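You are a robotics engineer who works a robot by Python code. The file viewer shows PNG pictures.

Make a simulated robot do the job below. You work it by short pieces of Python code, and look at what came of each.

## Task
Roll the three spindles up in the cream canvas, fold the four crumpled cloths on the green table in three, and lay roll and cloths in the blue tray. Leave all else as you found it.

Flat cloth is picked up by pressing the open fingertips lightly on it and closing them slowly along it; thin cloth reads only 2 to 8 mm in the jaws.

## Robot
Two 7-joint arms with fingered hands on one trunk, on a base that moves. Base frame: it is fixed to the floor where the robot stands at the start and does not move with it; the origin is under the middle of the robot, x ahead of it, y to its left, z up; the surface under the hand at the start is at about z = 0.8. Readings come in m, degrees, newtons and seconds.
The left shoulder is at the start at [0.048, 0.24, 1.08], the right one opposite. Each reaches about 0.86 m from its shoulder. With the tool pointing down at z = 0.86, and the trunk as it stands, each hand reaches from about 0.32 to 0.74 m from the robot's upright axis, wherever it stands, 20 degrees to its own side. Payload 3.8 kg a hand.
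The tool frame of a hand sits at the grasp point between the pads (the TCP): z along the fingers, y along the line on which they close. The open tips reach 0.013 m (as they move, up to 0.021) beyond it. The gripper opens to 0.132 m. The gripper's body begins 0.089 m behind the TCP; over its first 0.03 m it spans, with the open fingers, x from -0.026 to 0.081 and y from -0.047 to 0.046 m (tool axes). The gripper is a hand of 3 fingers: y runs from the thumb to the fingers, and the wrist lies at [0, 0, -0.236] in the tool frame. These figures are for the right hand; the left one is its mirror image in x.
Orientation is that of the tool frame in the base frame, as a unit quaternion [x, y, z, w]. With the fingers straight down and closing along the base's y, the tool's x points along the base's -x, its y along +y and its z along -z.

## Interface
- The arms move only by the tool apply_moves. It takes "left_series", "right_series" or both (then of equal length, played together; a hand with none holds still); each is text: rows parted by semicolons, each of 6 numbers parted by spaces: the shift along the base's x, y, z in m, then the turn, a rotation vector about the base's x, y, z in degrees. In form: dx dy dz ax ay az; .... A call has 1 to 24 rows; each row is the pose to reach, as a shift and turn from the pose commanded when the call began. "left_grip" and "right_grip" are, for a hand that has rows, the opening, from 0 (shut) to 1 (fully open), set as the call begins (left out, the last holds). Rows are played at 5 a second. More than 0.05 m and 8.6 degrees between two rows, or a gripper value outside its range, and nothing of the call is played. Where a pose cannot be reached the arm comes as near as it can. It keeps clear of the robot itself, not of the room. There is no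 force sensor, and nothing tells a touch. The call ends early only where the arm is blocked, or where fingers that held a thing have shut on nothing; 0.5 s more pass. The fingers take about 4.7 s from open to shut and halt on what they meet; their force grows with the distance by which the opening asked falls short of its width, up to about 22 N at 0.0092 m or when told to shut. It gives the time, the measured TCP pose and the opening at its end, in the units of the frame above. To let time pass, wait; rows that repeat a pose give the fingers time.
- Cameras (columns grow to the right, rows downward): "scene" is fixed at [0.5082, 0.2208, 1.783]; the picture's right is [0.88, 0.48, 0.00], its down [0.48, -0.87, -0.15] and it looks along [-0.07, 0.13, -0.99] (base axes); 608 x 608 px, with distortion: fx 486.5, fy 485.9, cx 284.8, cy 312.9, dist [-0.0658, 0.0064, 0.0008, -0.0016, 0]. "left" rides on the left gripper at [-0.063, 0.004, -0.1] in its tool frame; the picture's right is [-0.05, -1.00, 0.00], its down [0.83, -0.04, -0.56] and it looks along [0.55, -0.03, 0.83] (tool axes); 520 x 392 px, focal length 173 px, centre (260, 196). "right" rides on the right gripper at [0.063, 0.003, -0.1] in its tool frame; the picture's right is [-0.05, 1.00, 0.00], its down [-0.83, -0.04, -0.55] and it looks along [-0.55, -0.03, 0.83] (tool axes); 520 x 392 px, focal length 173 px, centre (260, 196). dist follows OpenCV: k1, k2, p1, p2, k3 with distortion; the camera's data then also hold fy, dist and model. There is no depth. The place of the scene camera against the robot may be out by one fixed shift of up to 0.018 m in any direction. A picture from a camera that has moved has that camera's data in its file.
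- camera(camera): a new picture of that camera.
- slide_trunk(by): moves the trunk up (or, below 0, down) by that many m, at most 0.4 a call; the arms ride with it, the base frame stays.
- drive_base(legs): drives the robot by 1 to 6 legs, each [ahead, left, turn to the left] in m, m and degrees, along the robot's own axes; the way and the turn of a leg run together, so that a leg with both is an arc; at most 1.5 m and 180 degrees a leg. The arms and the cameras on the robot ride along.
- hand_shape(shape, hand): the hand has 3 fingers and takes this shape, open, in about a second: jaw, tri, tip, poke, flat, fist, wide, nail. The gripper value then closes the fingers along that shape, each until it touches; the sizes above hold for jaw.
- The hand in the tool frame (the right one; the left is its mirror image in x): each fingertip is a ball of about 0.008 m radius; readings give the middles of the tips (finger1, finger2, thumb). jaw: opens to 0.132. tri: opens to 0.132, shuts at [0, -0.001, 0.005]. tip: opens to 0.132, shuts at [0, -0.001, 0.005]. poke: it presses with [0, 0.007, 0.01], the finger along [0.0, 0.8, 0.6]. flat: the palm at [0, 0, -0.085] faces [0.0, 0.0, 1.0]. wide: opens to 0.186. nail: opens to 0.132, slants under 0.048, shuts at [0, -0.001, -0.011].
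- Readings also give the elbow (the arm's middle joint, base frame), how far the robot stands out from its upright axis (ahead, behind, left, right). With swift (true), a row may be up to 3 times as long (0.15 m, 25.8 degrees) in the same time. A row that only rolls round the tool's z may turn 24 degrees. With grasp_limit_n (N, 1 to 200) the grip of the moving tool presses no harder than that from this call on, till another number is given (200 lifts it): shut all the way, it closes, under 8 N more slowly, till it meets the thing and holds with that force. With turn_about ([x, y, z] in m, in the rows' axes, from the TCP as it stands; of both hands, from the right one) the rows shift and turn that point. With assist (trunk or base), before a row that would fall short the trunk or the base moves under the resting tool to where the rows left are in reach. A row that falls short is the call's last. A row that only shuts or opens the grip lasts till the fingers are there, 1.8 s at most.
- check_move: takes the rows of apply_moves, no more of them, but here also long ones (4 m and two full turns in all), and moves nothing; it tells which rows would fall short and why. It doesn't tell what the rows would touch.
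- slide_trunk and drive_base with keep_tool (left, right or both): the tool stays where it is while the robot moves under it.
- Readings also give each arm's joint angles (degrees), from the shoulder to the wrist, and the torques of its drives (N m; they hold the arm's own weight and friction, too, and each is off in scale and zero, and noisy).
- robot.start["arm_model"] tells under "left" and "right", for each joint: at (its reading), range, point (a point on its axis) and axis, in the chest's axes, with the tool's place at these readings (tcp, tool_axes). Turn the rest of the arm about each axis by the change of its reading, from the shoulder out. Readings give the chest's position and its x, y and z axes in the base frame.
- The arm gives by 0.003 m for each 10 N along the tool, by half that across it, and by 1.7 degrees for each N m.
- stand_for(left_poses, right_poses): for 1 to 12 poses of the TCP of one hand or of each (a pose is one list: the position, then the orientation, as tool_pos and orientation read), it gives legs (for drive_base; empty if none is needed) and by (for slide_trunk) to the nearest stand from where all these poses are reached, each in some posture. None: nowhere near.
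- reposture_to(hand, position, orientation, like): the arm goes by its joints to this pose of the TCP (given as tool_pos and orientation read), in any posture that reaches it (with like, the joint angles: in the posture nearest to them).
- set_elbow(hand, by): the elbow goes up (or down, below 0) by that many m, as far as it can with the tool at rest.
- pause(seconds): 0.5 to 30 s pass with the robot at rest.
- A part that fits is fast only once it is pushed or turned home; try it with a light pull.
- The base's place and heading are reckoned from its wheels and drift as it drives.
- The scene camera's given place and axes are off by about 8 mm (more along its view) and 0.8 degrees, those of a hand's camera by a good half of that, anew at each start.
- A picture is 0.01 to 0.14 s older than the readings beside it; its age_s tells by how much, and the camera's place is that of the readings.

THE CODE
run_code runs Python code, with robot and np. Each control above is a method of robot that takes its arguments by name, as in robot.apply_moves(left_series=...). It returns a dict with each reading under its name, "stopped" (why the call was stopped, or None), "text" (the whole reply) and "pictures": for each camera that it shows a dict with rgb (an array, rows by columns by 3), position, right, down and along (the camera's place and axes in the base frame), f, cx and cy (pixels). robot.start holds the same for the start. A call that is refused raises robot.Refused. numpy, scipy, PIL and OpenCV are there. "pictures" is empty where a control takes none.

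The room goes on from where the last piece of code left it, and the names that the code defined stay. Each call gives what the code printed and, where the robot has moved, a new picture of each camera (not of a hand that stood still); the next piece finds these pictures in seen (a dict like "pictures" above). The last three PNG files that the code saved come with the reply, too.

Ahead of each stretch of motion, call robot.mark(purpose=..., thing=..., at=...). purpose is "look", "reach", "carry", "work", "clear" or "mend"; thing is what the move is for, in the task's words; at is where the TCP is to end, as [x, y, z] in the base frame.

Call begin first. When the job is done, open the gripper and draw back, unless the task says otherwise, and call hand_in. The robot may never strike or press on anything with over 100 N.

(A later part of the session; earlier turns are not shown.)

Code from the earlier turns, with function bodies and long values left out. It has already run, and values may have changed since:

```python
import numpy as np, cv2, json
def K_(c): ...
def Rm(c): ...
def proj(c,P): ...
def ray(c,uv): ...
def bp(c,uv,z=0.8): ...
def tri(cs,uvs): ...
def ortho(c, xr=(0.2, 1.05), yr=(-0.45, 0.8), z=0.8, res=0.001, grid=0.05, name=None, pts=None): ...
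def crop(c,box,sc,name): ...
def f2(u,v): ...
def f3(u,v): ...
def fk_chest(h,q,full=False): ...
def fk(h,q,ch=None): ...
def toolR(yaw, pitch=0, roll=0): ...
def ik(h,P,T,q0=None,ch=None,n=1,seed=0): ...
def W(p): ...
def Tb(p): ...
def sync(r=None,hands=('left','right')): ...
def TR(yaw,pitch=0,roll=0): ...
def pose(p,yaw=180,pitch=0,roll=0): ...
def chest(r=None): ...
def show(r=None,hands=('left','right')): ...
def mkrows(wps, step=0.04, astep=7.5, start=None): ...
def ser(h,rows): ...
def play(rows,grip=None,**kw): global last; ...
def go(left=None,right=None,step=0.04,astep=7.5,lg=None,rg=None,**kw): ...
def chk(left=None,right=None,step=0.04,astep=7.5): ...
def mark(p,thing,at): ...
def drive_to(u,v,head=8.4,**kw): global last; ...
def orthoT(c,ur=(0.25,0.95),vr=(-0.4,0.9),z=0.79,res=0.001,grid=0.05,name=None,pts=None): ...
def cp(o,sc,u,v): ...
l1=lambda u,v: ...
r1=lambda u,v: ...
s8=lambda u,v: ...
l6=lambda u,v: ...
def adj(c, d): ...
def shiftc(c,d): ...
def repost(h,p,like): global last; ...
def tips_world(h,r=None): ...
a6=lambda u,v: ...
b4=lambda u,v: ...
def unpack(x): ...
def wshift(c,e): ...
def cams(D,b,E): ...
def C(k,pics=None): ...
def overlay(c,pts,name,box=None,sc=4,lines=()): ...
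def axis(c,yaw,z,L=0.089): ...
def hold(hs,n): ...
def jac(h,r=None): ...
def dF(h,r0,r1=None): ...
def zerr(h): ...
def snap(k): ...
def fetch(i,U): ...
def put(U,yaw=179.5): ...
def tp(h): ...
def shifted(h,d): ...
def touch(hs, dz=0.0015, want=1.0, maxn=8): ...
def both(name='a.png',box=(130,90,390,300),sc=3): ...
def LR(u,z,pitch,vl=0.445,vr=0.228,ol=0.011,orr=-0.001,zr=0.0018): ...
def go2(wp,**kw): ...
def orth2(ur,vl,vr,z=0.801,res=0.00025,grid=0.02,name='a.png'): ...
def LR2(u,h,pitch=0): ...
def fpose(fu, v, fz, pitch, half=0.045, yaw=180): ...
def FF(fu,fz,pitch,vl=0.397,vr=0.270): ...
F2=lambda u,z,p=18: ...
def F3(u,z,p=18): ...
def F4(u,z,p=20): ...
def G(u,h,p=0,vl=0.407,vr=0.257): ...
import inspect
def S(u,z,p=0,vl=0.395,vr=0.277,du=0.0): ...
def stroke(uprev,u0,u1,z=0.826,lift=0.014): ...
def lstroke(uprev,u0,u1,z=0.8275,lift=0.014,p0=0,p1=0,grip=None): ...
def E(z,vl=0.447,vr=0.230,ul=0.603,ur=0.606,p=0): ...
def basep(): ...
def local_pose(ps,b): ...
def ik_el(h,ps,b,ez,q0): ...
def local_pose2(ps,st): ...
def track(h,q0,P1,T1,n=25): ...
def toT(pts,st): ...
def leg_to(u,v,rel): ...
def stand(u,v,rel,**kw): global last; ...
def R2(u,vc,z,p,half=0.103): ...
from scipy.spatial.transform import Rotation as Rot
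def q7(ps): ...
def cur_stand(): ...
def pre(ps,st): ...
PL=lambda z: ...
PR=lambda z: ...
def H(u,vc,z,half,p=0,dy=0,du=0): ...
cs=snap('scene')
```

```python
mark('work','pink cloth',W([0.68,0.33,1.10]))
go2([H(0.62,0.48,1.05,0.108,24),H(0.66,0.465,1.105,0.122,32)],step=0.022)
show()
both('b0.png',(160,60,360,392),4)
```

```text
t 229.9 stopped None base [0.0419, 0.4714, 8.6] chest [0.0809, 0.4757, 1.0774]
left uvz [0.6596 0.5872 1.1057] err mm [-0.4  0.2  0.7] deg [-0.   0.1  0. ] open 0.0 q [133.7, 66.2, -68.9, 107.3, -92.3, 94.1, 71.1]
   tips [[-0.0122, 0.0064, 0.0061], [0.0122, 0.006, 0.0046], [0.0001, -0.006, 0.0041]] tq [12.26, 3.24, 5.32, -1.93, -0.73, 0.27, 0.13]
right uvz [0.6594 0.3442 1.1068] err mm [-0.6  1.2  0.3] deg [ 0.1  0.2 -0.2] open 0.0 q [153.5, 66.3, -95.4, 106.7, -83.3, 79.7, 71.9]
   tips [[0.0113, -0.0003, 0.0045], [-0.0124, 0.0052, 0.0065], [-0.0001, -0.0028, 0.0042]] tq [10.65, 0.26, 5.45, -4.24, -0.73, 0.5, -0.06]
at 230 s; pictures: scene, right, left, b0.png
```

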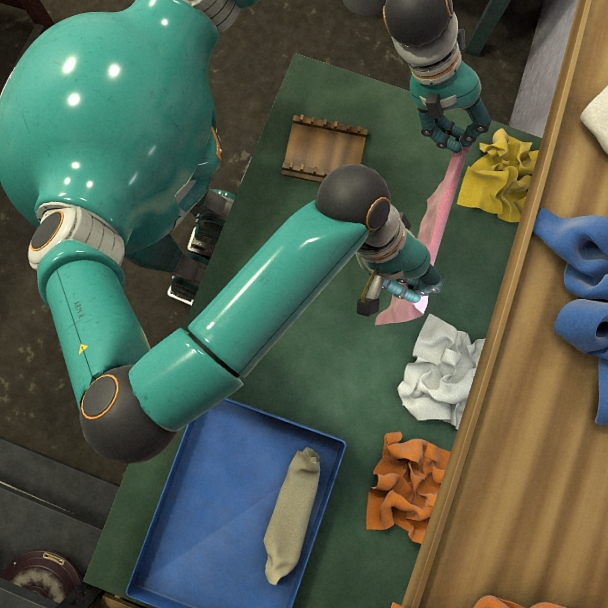

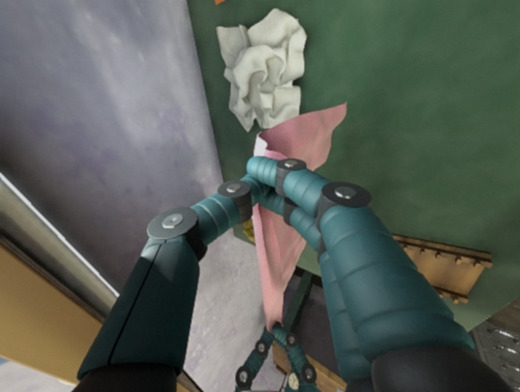

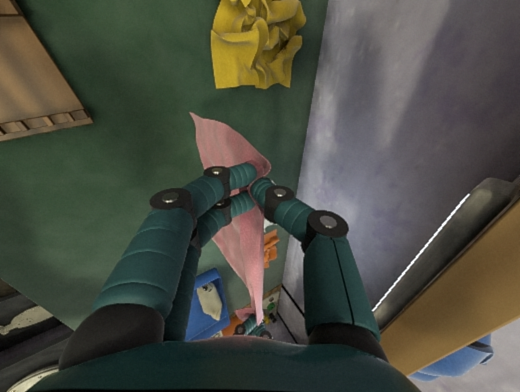

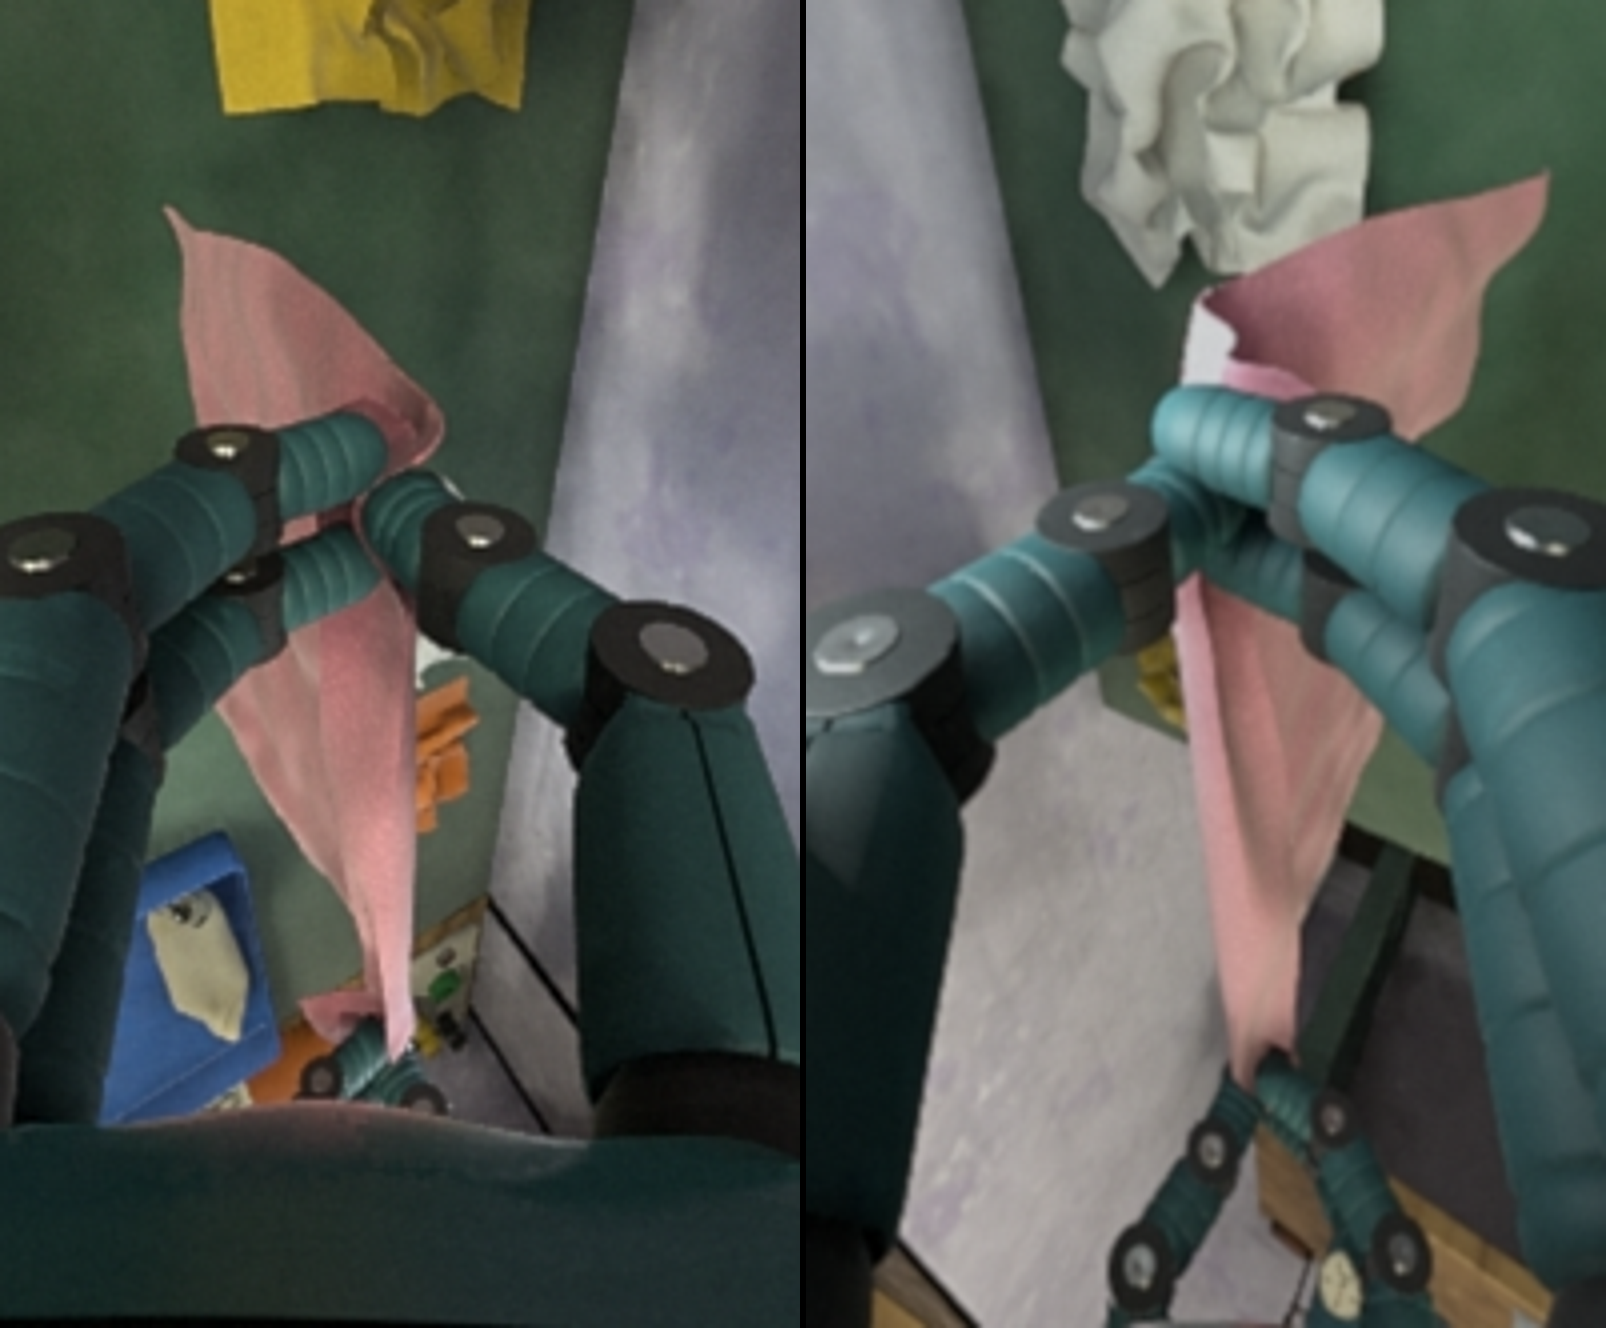

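```python
cs=snap('scene'); cl=snap('left'); cr=snap('right'); PD={'left':cl,'right':cr,'scene':cs}
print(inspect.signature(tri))
def ray(c,px):
    a=np.array(bp(c,px,0.0)).ravel(); o=np.array(c['position'],float); 
    b=np.array(bp(c,px,o[2]-0.1)).ravel(); d=b-o; return o,d/np.linalg.norm(d)
def tri2(*obs):
    A=np.zeros((3,3)); b=np.zeros(3); R=[]
    for c,px in obs:
        o,d=ray(c,px); M=np.eye(3)-np.outer(d,d); A+=M; b+=M@o; R.append((o,M))
    X=np.linalg.solve(A,b); return np.round(np.array(Tb(X)).ravel(),4),round(max(np.linalg.norm(M@(X-o)) for o,M in R),4)
print('BR',tri2((cr,(346,103)),(cs,(375.5,323.5))))
print('BL',[np.round(Tb(bp(cl,(191,111.5),z)),3) for z in (0.80,0.82,0.84)])
# shelf front edge plane from scene ray at table u=0.877
o=np.array(Tb(cs['position'])).ravel(); print(o)
for c,pxs in ((cl,[(520,265),(410,392),(488,180),(375,310),(520,200),(440,392)]),(cr,[(0,240),(100,392),(0,345)])):
    for px in pxs:
        oo,d=ray(c,px); oo=np.array(Tb(oo)).ravel(); d=Rot.from_euler('z',-8.4,degrees=True).as_matrix()@d
        if d@(Rot.from_euler('z',-8.4,degrees=True).as_matrix()@np.array(c['along']))<0: d=-d
        print(px,np.round(oo,3),np.round(d,3),'slope',round(d[2]/d[0],3))
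crop(cs,(340,120,500,340),5,'s.png')
```

```text
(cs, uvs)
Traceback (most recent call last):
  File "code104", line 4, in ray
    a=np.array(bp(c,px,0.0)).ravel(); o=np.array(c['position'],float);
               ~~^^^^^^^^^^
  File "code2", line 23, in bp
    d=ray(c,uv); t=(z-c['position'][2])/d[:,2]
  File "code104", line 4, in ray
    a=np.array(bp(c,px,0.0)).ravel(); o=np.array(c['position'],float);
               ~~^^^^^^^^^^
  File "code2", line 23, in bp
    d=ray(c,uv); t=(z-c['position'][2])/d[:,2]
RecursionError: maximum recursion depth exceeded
at 232 s; pictures: none, as the robot has not moved
```

```python
import cv2
print({k:(v if k!='rgb' else None) for k,v in cs.items()})
print({k:(v if k!='rgb' else None) for k,v in cl.items()})
def ray(c,uv):
    uv=np.atleast_2d(np.array(uv,float))
    K=np.array([[c['f'],0,c['cx']],[0,c.get('fy',c['f']),c['cy']],[0,0,1]])
    D=np.array(c.get('dist',[0,0,0,0,0]) if c.get('dist') is not None else [0,0,0,0,0],float)
    n=cv2.undistortPoints(uv.reshape(-1,1,2),K,D).reshape(-1,2)
    d=n[:,:1]*np.array(c['right'])+n[:,1:]*np.array(c['down'])+np.array(c['along'])
    return d/np.linalg.norm(d,axis=1,keepdims=True)
print(np.round(Tb(bp(cs,(82.9,582.1),0.8)),3),'expected 0.306 -0.324')
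for c in (cs,cl,cr):
    X=np.array(W([0.6,0.45,0.8])).ravel(); px=proj(c,X); print(px,np.round(Tb(bp(c,px,0.8)),4))
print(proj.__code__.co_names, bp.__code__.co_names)
```

```text
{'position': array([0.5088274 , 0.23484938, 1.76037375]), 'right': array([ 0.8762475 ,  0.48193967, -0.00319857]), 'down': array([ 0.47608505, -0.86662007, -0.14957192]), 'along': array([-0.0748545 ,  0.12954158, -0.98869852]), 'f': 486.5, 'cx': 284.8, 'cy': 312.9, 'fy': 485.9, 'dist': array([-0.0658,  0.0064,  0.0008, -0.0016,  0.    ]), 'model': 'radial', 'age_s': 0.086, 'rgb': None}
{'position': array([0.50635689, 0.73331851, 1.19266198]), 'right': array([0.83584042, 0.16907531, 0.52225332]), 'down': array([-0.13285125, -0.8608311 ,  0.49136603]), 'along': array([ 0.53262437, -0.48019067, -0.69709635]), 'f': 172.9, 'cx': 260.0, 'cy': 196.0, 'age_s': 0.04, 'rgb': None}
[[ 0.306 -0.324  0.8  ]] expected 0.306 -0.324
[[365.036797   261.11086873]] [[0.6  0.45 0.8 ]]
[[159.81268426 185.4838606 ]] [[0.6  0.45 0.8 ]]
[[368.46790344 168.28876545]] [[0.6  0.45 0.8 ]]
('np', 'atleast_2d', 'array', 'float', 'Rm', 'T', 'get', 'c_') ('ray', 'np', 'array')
at 232 s; pictures: none, as the robot has not moved
```

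```python
def tri2(*obs):
    A=np.zeros((3,3)); b=np.zeros(3); R=[]
    for c,px in obs:
        o=np.array(c['position'],float); d=ray(c,px)[0]; M=np.eye(3)-np.outer(d,d); A+=M; b+=M@o; R.append((o,M))
    X=np.linalg.solve(A,b); return np.round(np.array(Tb(X)).ravel(),4),round(max(np.linalg.norm(M@(X-o)) for o,M in R),4)
print('BR',tri2((cr,(346,103)),(cs,(375.5,323.5))))
print('BL',[np.round(Tb(bp(cl,(191,111.5),z)),3) for z in (0.80,0.82,0.84)])
o=np.array(Tb(cs['position'])).ravel(); print(o)
RZ=Rot.from_euler('z',-8.4,degrees=True).as_matrix()
sl=(0.805-o[2])/(0.877-o[0])
for c,pxs in ((cl,[(520,265),(500,300),(412,392),(488,180),(375,310),(520,200),(520,310)]),(cr,[(0,240),(100,392),(0,345)])):
    for px in pxs:
        oo=np.array(Tb(c['position'])).ravel(); d=RZ@ray(c,px)[0]; s=d[2]/d[0]
        u=(o[2]-sl*o[0]-oo[2]+s*oo[0])/(s-sl)
        print(px,np.round(oo,3),'slope',round(s,3),'meets sight line at u,z',round(u,3),round(oo[2]+s*(u-oo[0]),3),'z at u=.8,.9',round(oo[2]+s*(0.8-oo[0]),3),round(oo[2]+s*(0.9-oo[0]),3))
crop(cs,(340,120,500,340),5,'s.png'); crop(cl,(340,160,520,392),4,'l.png')
```

```text
BR (array([0.6555, 0.3262, 0.8564]), np.float64(0.0016))
BL [array([[0.691, 0.595, 0.8  ]]), array([[0.687, 0.598, 0.82 ]]), array([[0.683, 0.601, 0.84 ]])]
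[0.53767637 0.15799894 1.76037375]
(520, 265) [0.608 0.651 1.193] slope 0.174 meets sight line at u,z 0.732 1.214 z at u=.8,.9 1.226 1.243
(500, 300) [0.608 0.651 1.193] slope 0.218 meets sight line at u,z 0.73 1.219 z at u=.8,.9 1.234 1.256
(412, 392) [0.608 0.651 1.193] slope 0.349 meets sight line at u,z 0.725 1.233 z at u=.8,.9 1.26 1.295
(488, 180) [0.608 0.651 1.193] slope -0.034 meets sight line at u,z 0.741 1.188 z at u=.8,.9 1.186 1.183
(375, 310) [0.608 0.651 1.193] slope -0.03 meets sight line at u,z 0.741 1.189 z at u=.8,.9 1.187 1.184
(520, 200) [0.608 0.651 1.193] slope 0.058 meets sight line at u,z 0.737 1.2 z at u=.8,.9 1.204 1.209
(520, 310) [0.608 0.651 1.193] slope 0.263 meets sight line at u,z 0.728 1.224 z at u=.8,.9 1.243 1.269
(0, 240) [0.607 0.289 1.183] slope 0.145 meets sight line at u,z 0.736 1.202 z at u=.8,.9 1.211 1.226
(100, 392) [0.607 0.289 1.183] slope 0.389 meets sight line at u,z 0.726 1.23 z at u=.8,.9 1.258 1.297
(0, 345) [0.607 0.289 1.183] slope 0.36 meets sight line at u,z 0.727 1.227 z at u=.8,.9 1.253 1.289
at 232 s; pictures: s.png, l.png
```

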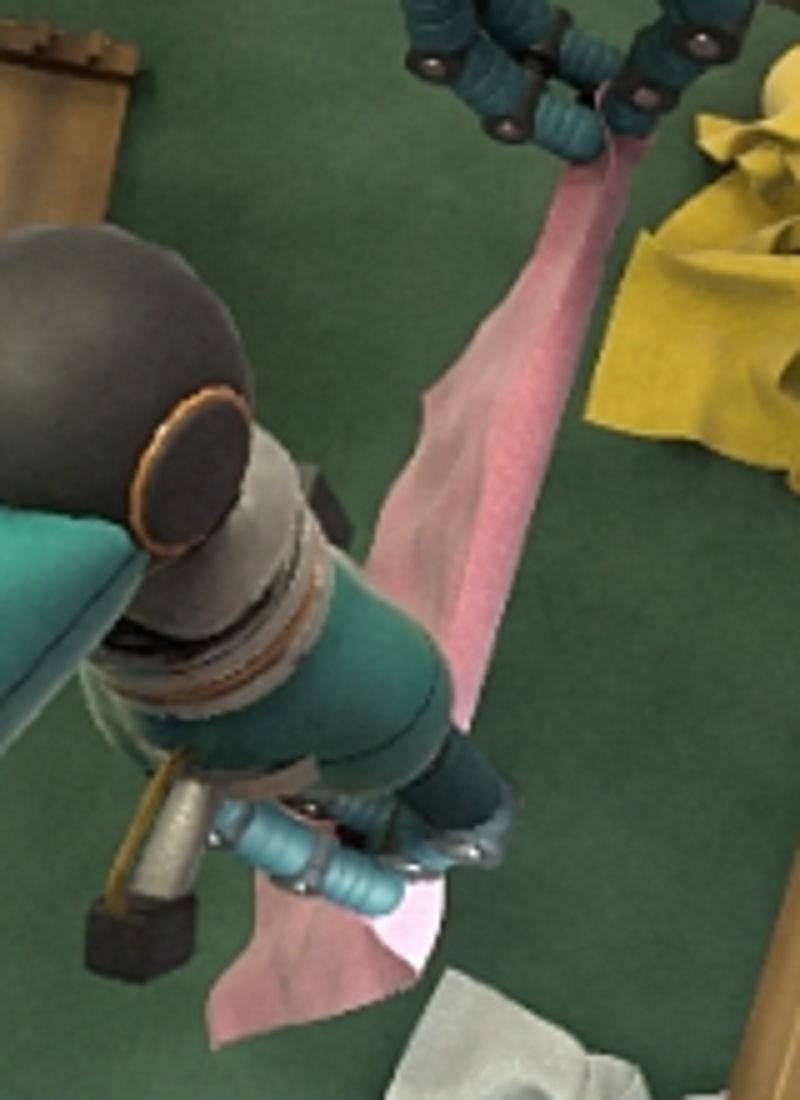

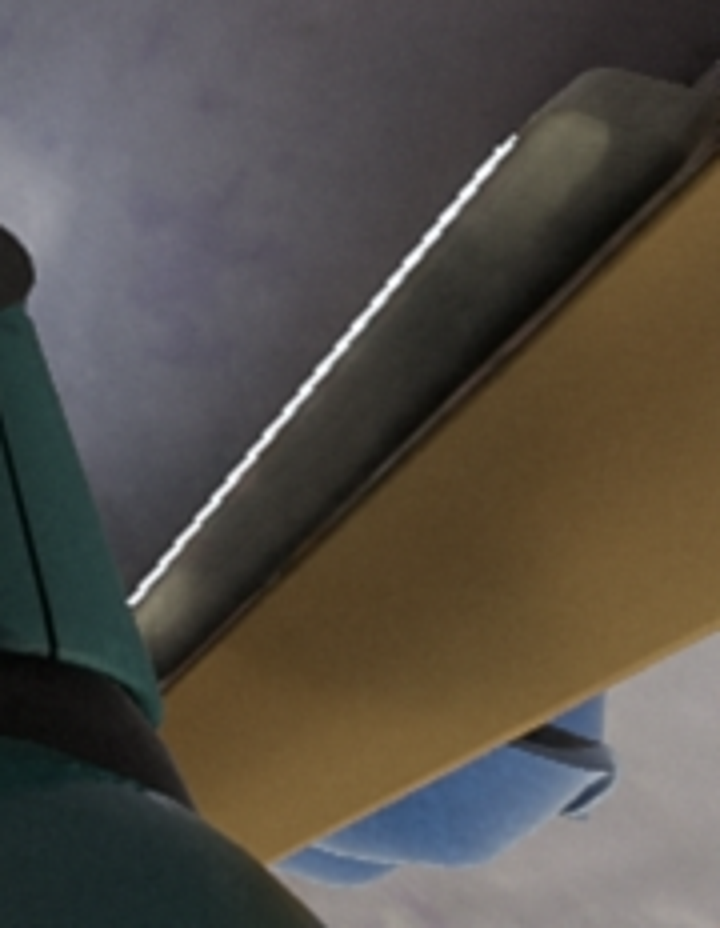

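```python
print('BL',tri2((cl,(191,111.5)),(cs,(425,200))))
mark('carry','pink cloth',W([0.57,0.335,1.10]))
r=stand(0.02,0.335,0)
show()
def H2(u,vc,z,half,p,du=0.0,dz=0.0):
    return (pose([u,vc+half,z],180,p),pose([u+du,vc-half,z+0.0015+dz],180,p))
mark('work','pink cloth',W([0.41,0.335,0.82]))
go2([H2(0.64,0.335,1.108,0.121,32,0,-0.015),H2(0.69,0.335,1.09,0.121,32,0,-0.03)],step=0.03)
show()
both('b0.png',(120,40,400,392),3)
```

```text
BL (array([0.676 , 0.6007, 0.8414]), np.float64(0.0063))
t 234.4 stopped None base [-0.0299, 0.3295, 8.4] chest [0.0078, 0.335, 1.0773]
left uvz [0.567  0.4563 1.1046] err mm [0. 0. 0.] deg [0. 0. 0.] open 0.0 q [133.7, 66.1, -69.0, 107.3, -92.4, 94.2, 71.2]
   tips [[-0.0122, 0.0064, 0.0061], [0.0122, 0.006, 0.0046], [0.0001, -0.006, 0.0041]] tq [12.48, 2.99, 5.69, -2.44, -0.51, 0.21, 0.01]
right uvz [0.5664 0.2129 1.1061] err mm [0. 0. 0.] deg [0. 0. 0.] open 0.0 q [153.5, 66.3, -95.4, 106.7, -83.4, 79.7, 71.9]
   tips [[0.0113, -0.0003, 0.0045], [-0.0124, 0.0052, 0.0065], [-0.0001, -0.0028, 0.0042]] tq [10.85, 0.49, 5.39, -5.6, -0.6, 0.61, -0.09]
t 236.6 stopped None base [-0.0301, 0.329, 8.3] chest [0.0064, 0.3335, 1.0776]
left uvz [0.6898 0.456  1.09  ] err mm [-0.2  0.   0. ] deg [ 0.2 -0.1  0. ] open 0.0 q [129.8, 55.1, -72.0, 79.4, -99.5, 87.0, 53.4]
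   tips [[-0.0122, 0.0064, 0.0061], [0.0122, 0.006, 0.0046], [0.0001, -0.006, 0.0041]] tq [15.64, 3.96, 5.96, -1.37, -0.54, -0.23, 0.02]
right uvz [0.6892 0.2139 1.0621] err mm [-0.8 -0.1  0.6] deg [ 0.2 -0.4  0. ] open 0.0 q [142.5, 55.5, -97.5, 82.3, -87.6, 71.0, 58.0]
   tips [[0.0113, -0.0003, 0.0045], [-0.0124, 0.0052, 0.0065], [-0.0001, -0.0028, 0.0042]] tq [14.17, 2.05, 6.05, -4.12, -0.49, -0.12, -0.12]
at 237 s; pictures: scene, right, left, b0.png
```

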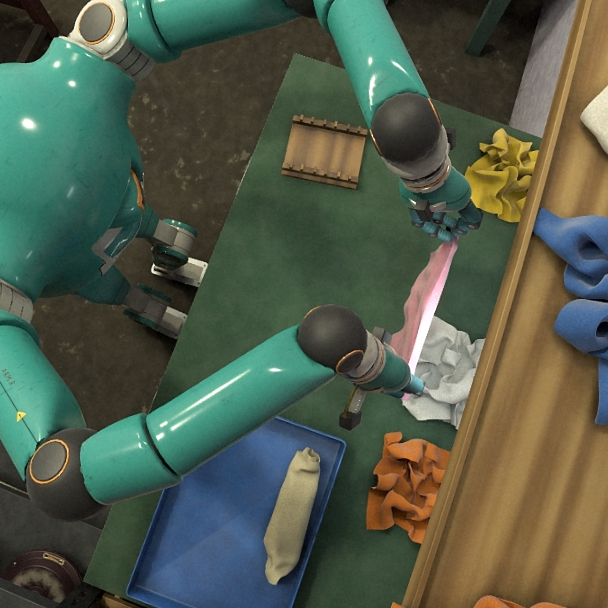

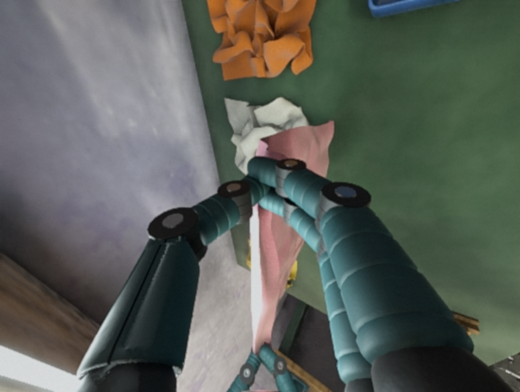

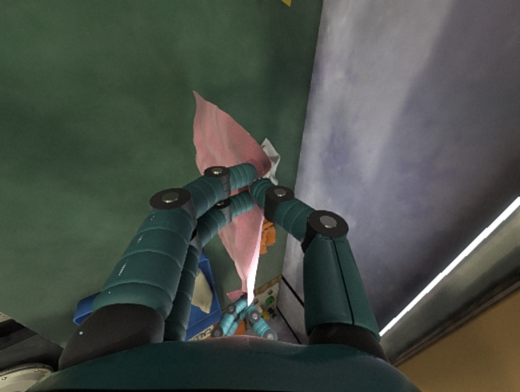

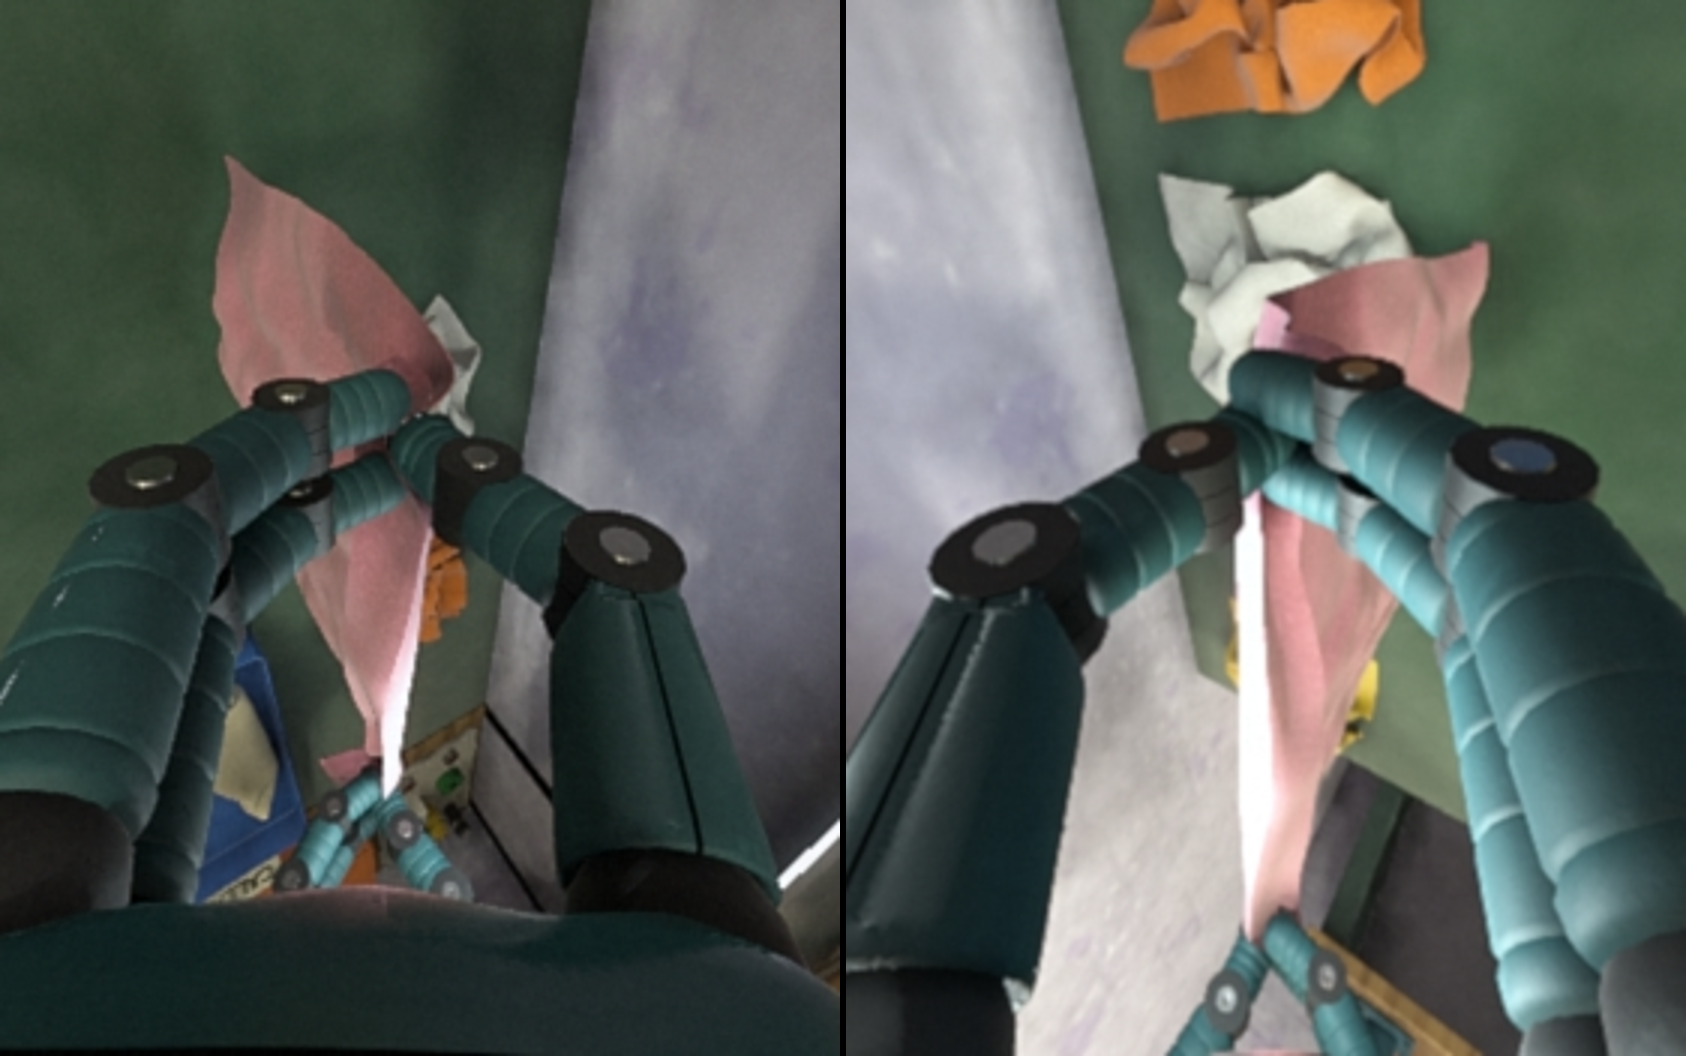

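```python
go2([H2(0.685,0.335,1.068,0.121,31,0,-0.022),H2(0.60,0.335,0.99,0.121,24,0.006,-0.016),H2(0.50,0.335,0.90,0.121,14,0.014,-0.008),H2(0.43,0.335,0.848,0.121,4,0.022,0)],step=0.025)
show()
cs=snap('scene')
orthoT(cs,(0.36,0.76),(0.12,0.54),0.801,0.0005,0.02,'s.png')
both('b0.png',(100,40,460,392),2)
```

```text
t 242.2 stopped None base [-0.0301, 0.329, 8.3] chest [0.0065, 0.3334, 1.0776]
left uvz [0.429  0.4554 0.8482] err mm [-1.  -0.6  0.2] deg [ 0.1  0.  -0.1] open 0.0 q [109.6, 65.2, -77.5, 127.4, -91.3, 83.3, 87.1]
   tips [[-0.0122, 0.0064, 0.0061], [0.0118, 0.0054, 0.0053], [0.0001, -0.006, 0.0041]] tq [11.95, 4.89, 5.2, -0.36, 0.11, 0.7, -0.01]
right uvz [0.4508 0.2147 0.8498] err mm [-1.2  0.7  0.3] deg [ 0.2 -0.1 -0.1] open 0.0 q [131.0, 62.2, -103.1, 122.0, -83.9, 66.6, 83.9]
   tips [[0.0113, -0.0003, 0.0045], [-0.0124, 0.0052, 0.0065], [-0.0001, -0.0028, 0.0042]] tq [10.92, 3.4, 5.09, -2.48, -0.34, 0.73, -0.15]
at 242 s; pictures: scene, right, left, s.png, b0.png
```

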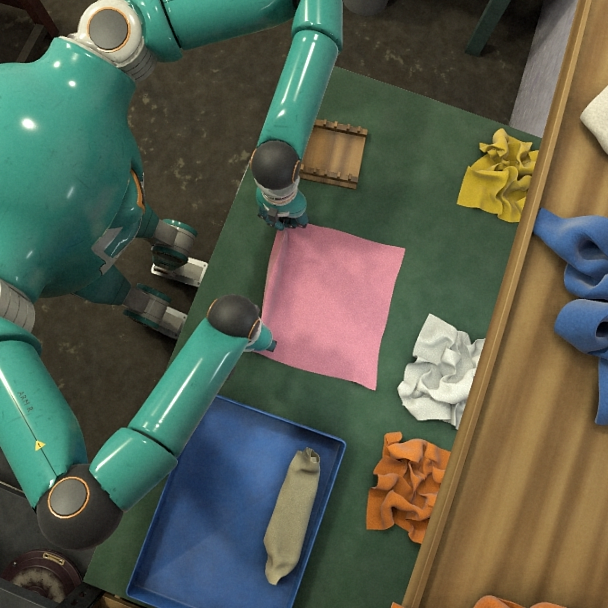

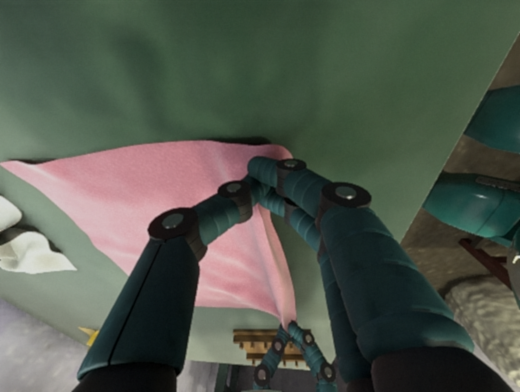

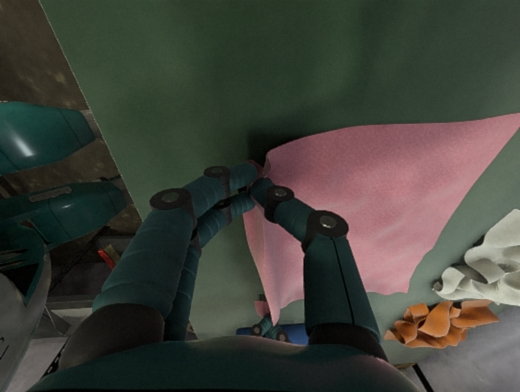

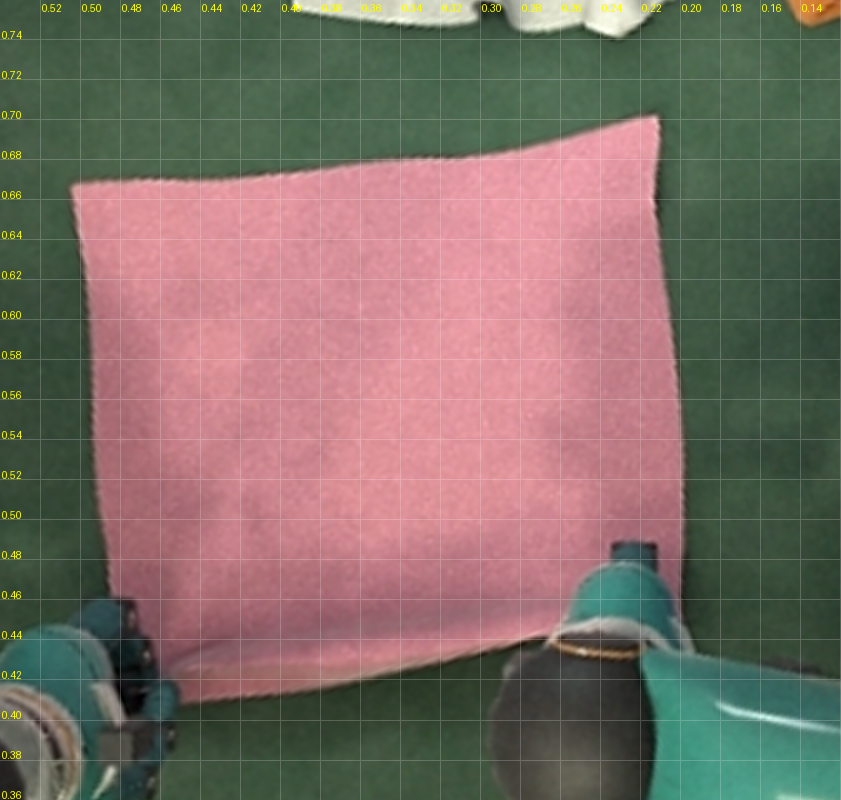

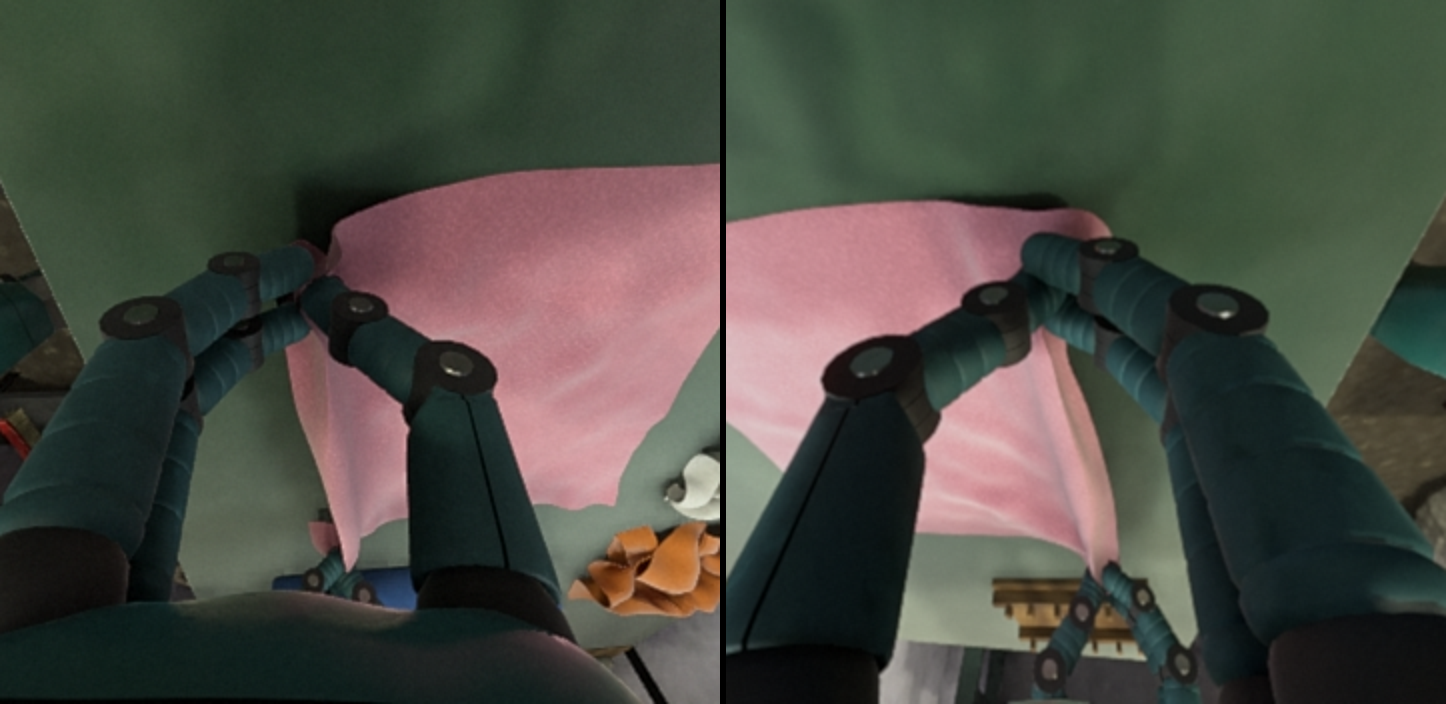

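```python
both('b0.png',(215,130,325,345),6)
crop(snap('scene'),(235,200,335,380),6,'s.png')
```

```text
at 242 s; pictures: b0.png, s.png
```

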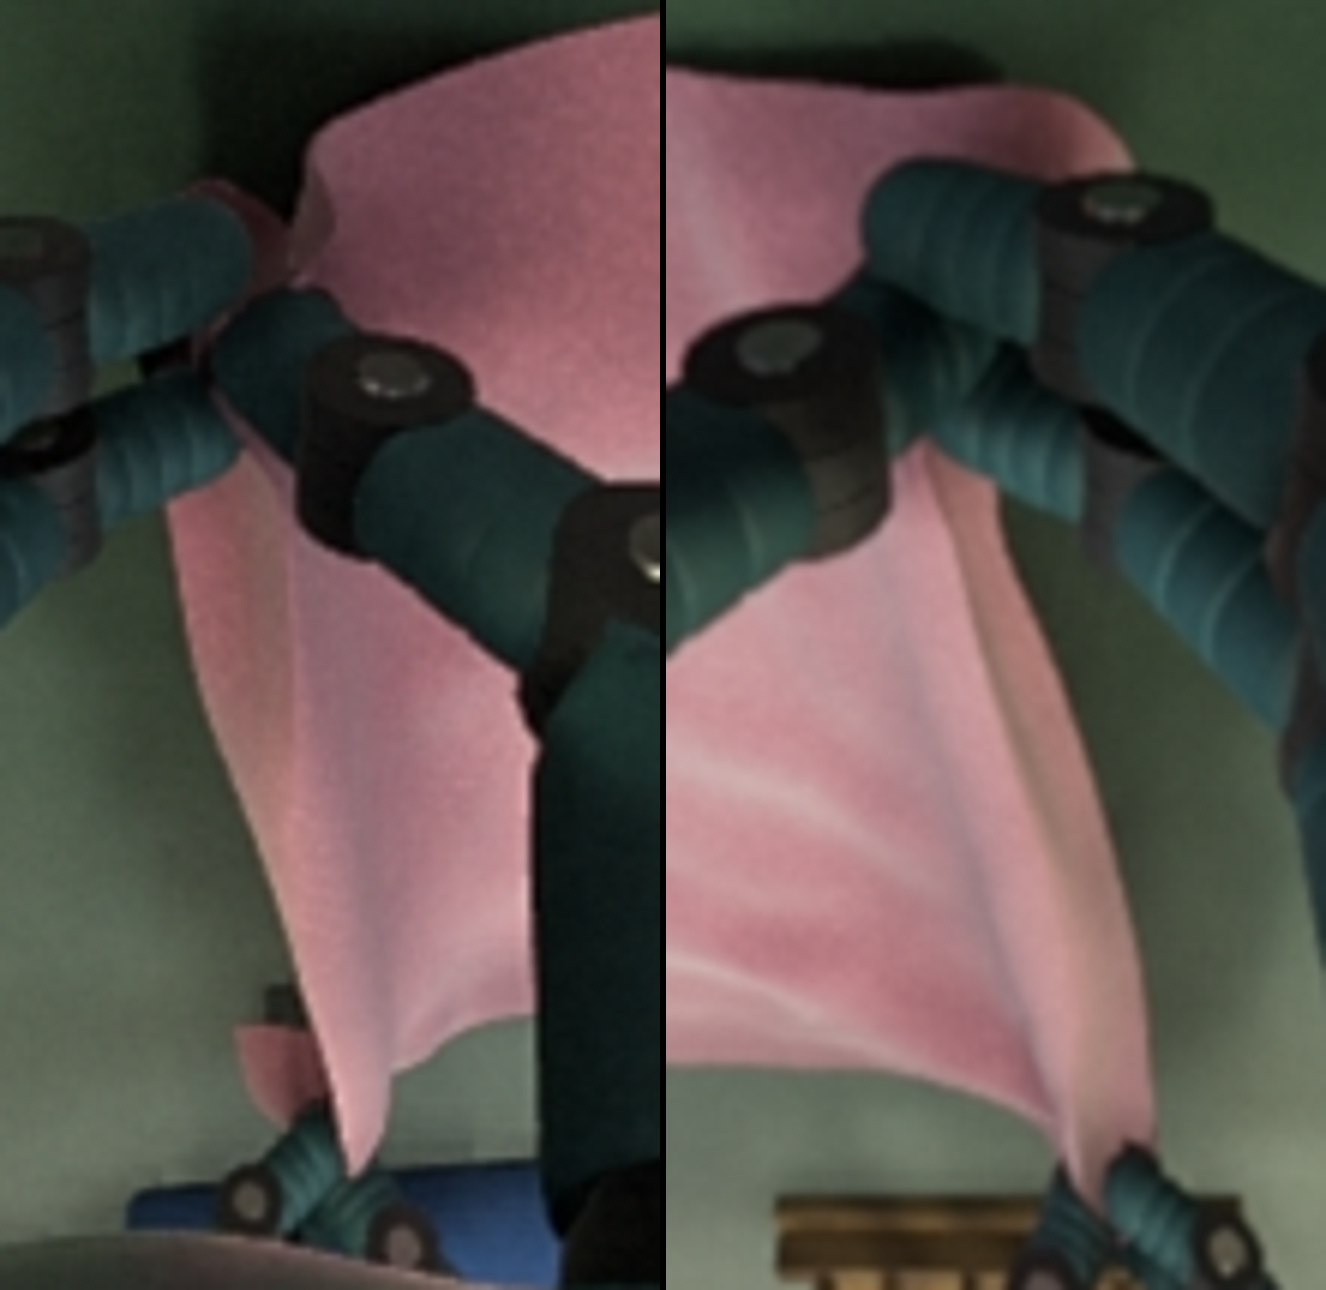

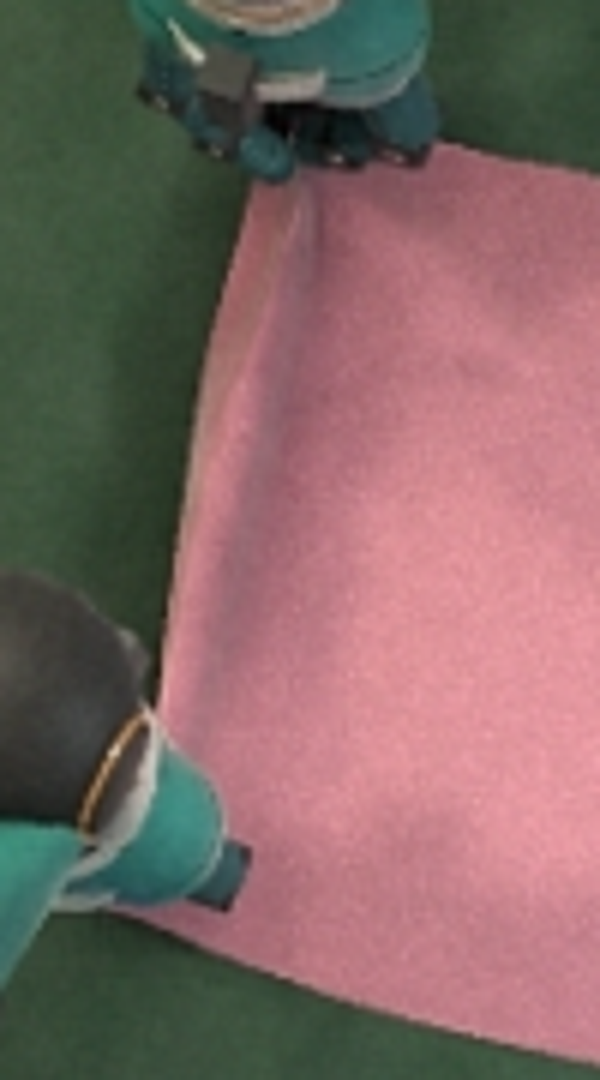

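```python
class Fr:
    def __init__(s,L0,R0,ang): s.L0=np.array(L0); s.R0=np.array(R0); s.a=ang; s.e=np.array([np.cos(np.radians(ang)),np.sin(np.radians(ang))])
    def __call__(s,x,h,p=0,xr=None,hr=None,z0=0.805):
        l=s.L0+x*s.e; r=s.R0+(x if xr is None else xr)*s.e
        return (pose([l[0],l[1],z0+h],180+s.a,p),pose([r[0],r[1],z0+0.0015+(h if hr is None else hr)],180+s.a,p))
F=Fr((0.674,0.479),(0.696,0.238),5.5)
mark('work','pink cloth',W([0.69,0.36,0.875]))
go2([F(-0.205,0.07,5),F(-0.155,0.115,6),F(-0.112,0.153,7),F(-0.075,0.150,7),F(-0.035,0.116,7),F(0.0,0.078,7)],step=0.022)
show()
cs=snap('scene')
orthoT(cs,(0.50,0.76),(0.14,0.56),0.803,0.0004,0.02,'s.png')
both('b0.png',(100,60,400,392),3)
```

```text
t 245.7 stopped None base [-0.0301, 0.329, 8.3] chest [0.0064, 0.3334, 1.0777]
left uvz [0.6738 0.4787 0.8831] err mm [-0.2 -0.3  0.1] deg [ 0.2  0.  -0.1] open 0.0 q [114.0, 48.4, -76.6, 66.9, -89.9, 85.6, 49.3]
   tips [[-0.0122, 0.0064, 0.0061], [0.0118, 0.0054, 0.0053], [0.0001, -0.006, 0.0041]] tq [17.61, 5.33, 5.73, -0.2, -0.22, -0.13, 0.1]
right uvz [0.6953 0.2379 0.8842] err mm [-0.7 -0.1 -0.3] deg [-0.   0.   0.2] open 0.0 q [124.8, 36.5, -96.6, 51.9, -73.5, 77.6, 34.4]
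   tips [[0.0113, -0.0003, 0.0045], [-0.0124, 0.0052, 0.0065], [-0.0001, -0.0028, 0.0042]] tq [17.32, 5.43, 5.02, -3.06, -0.35, -0.08, -0.1]
at 246 s; pictures: scene, right, left, s.png, b0.png
```

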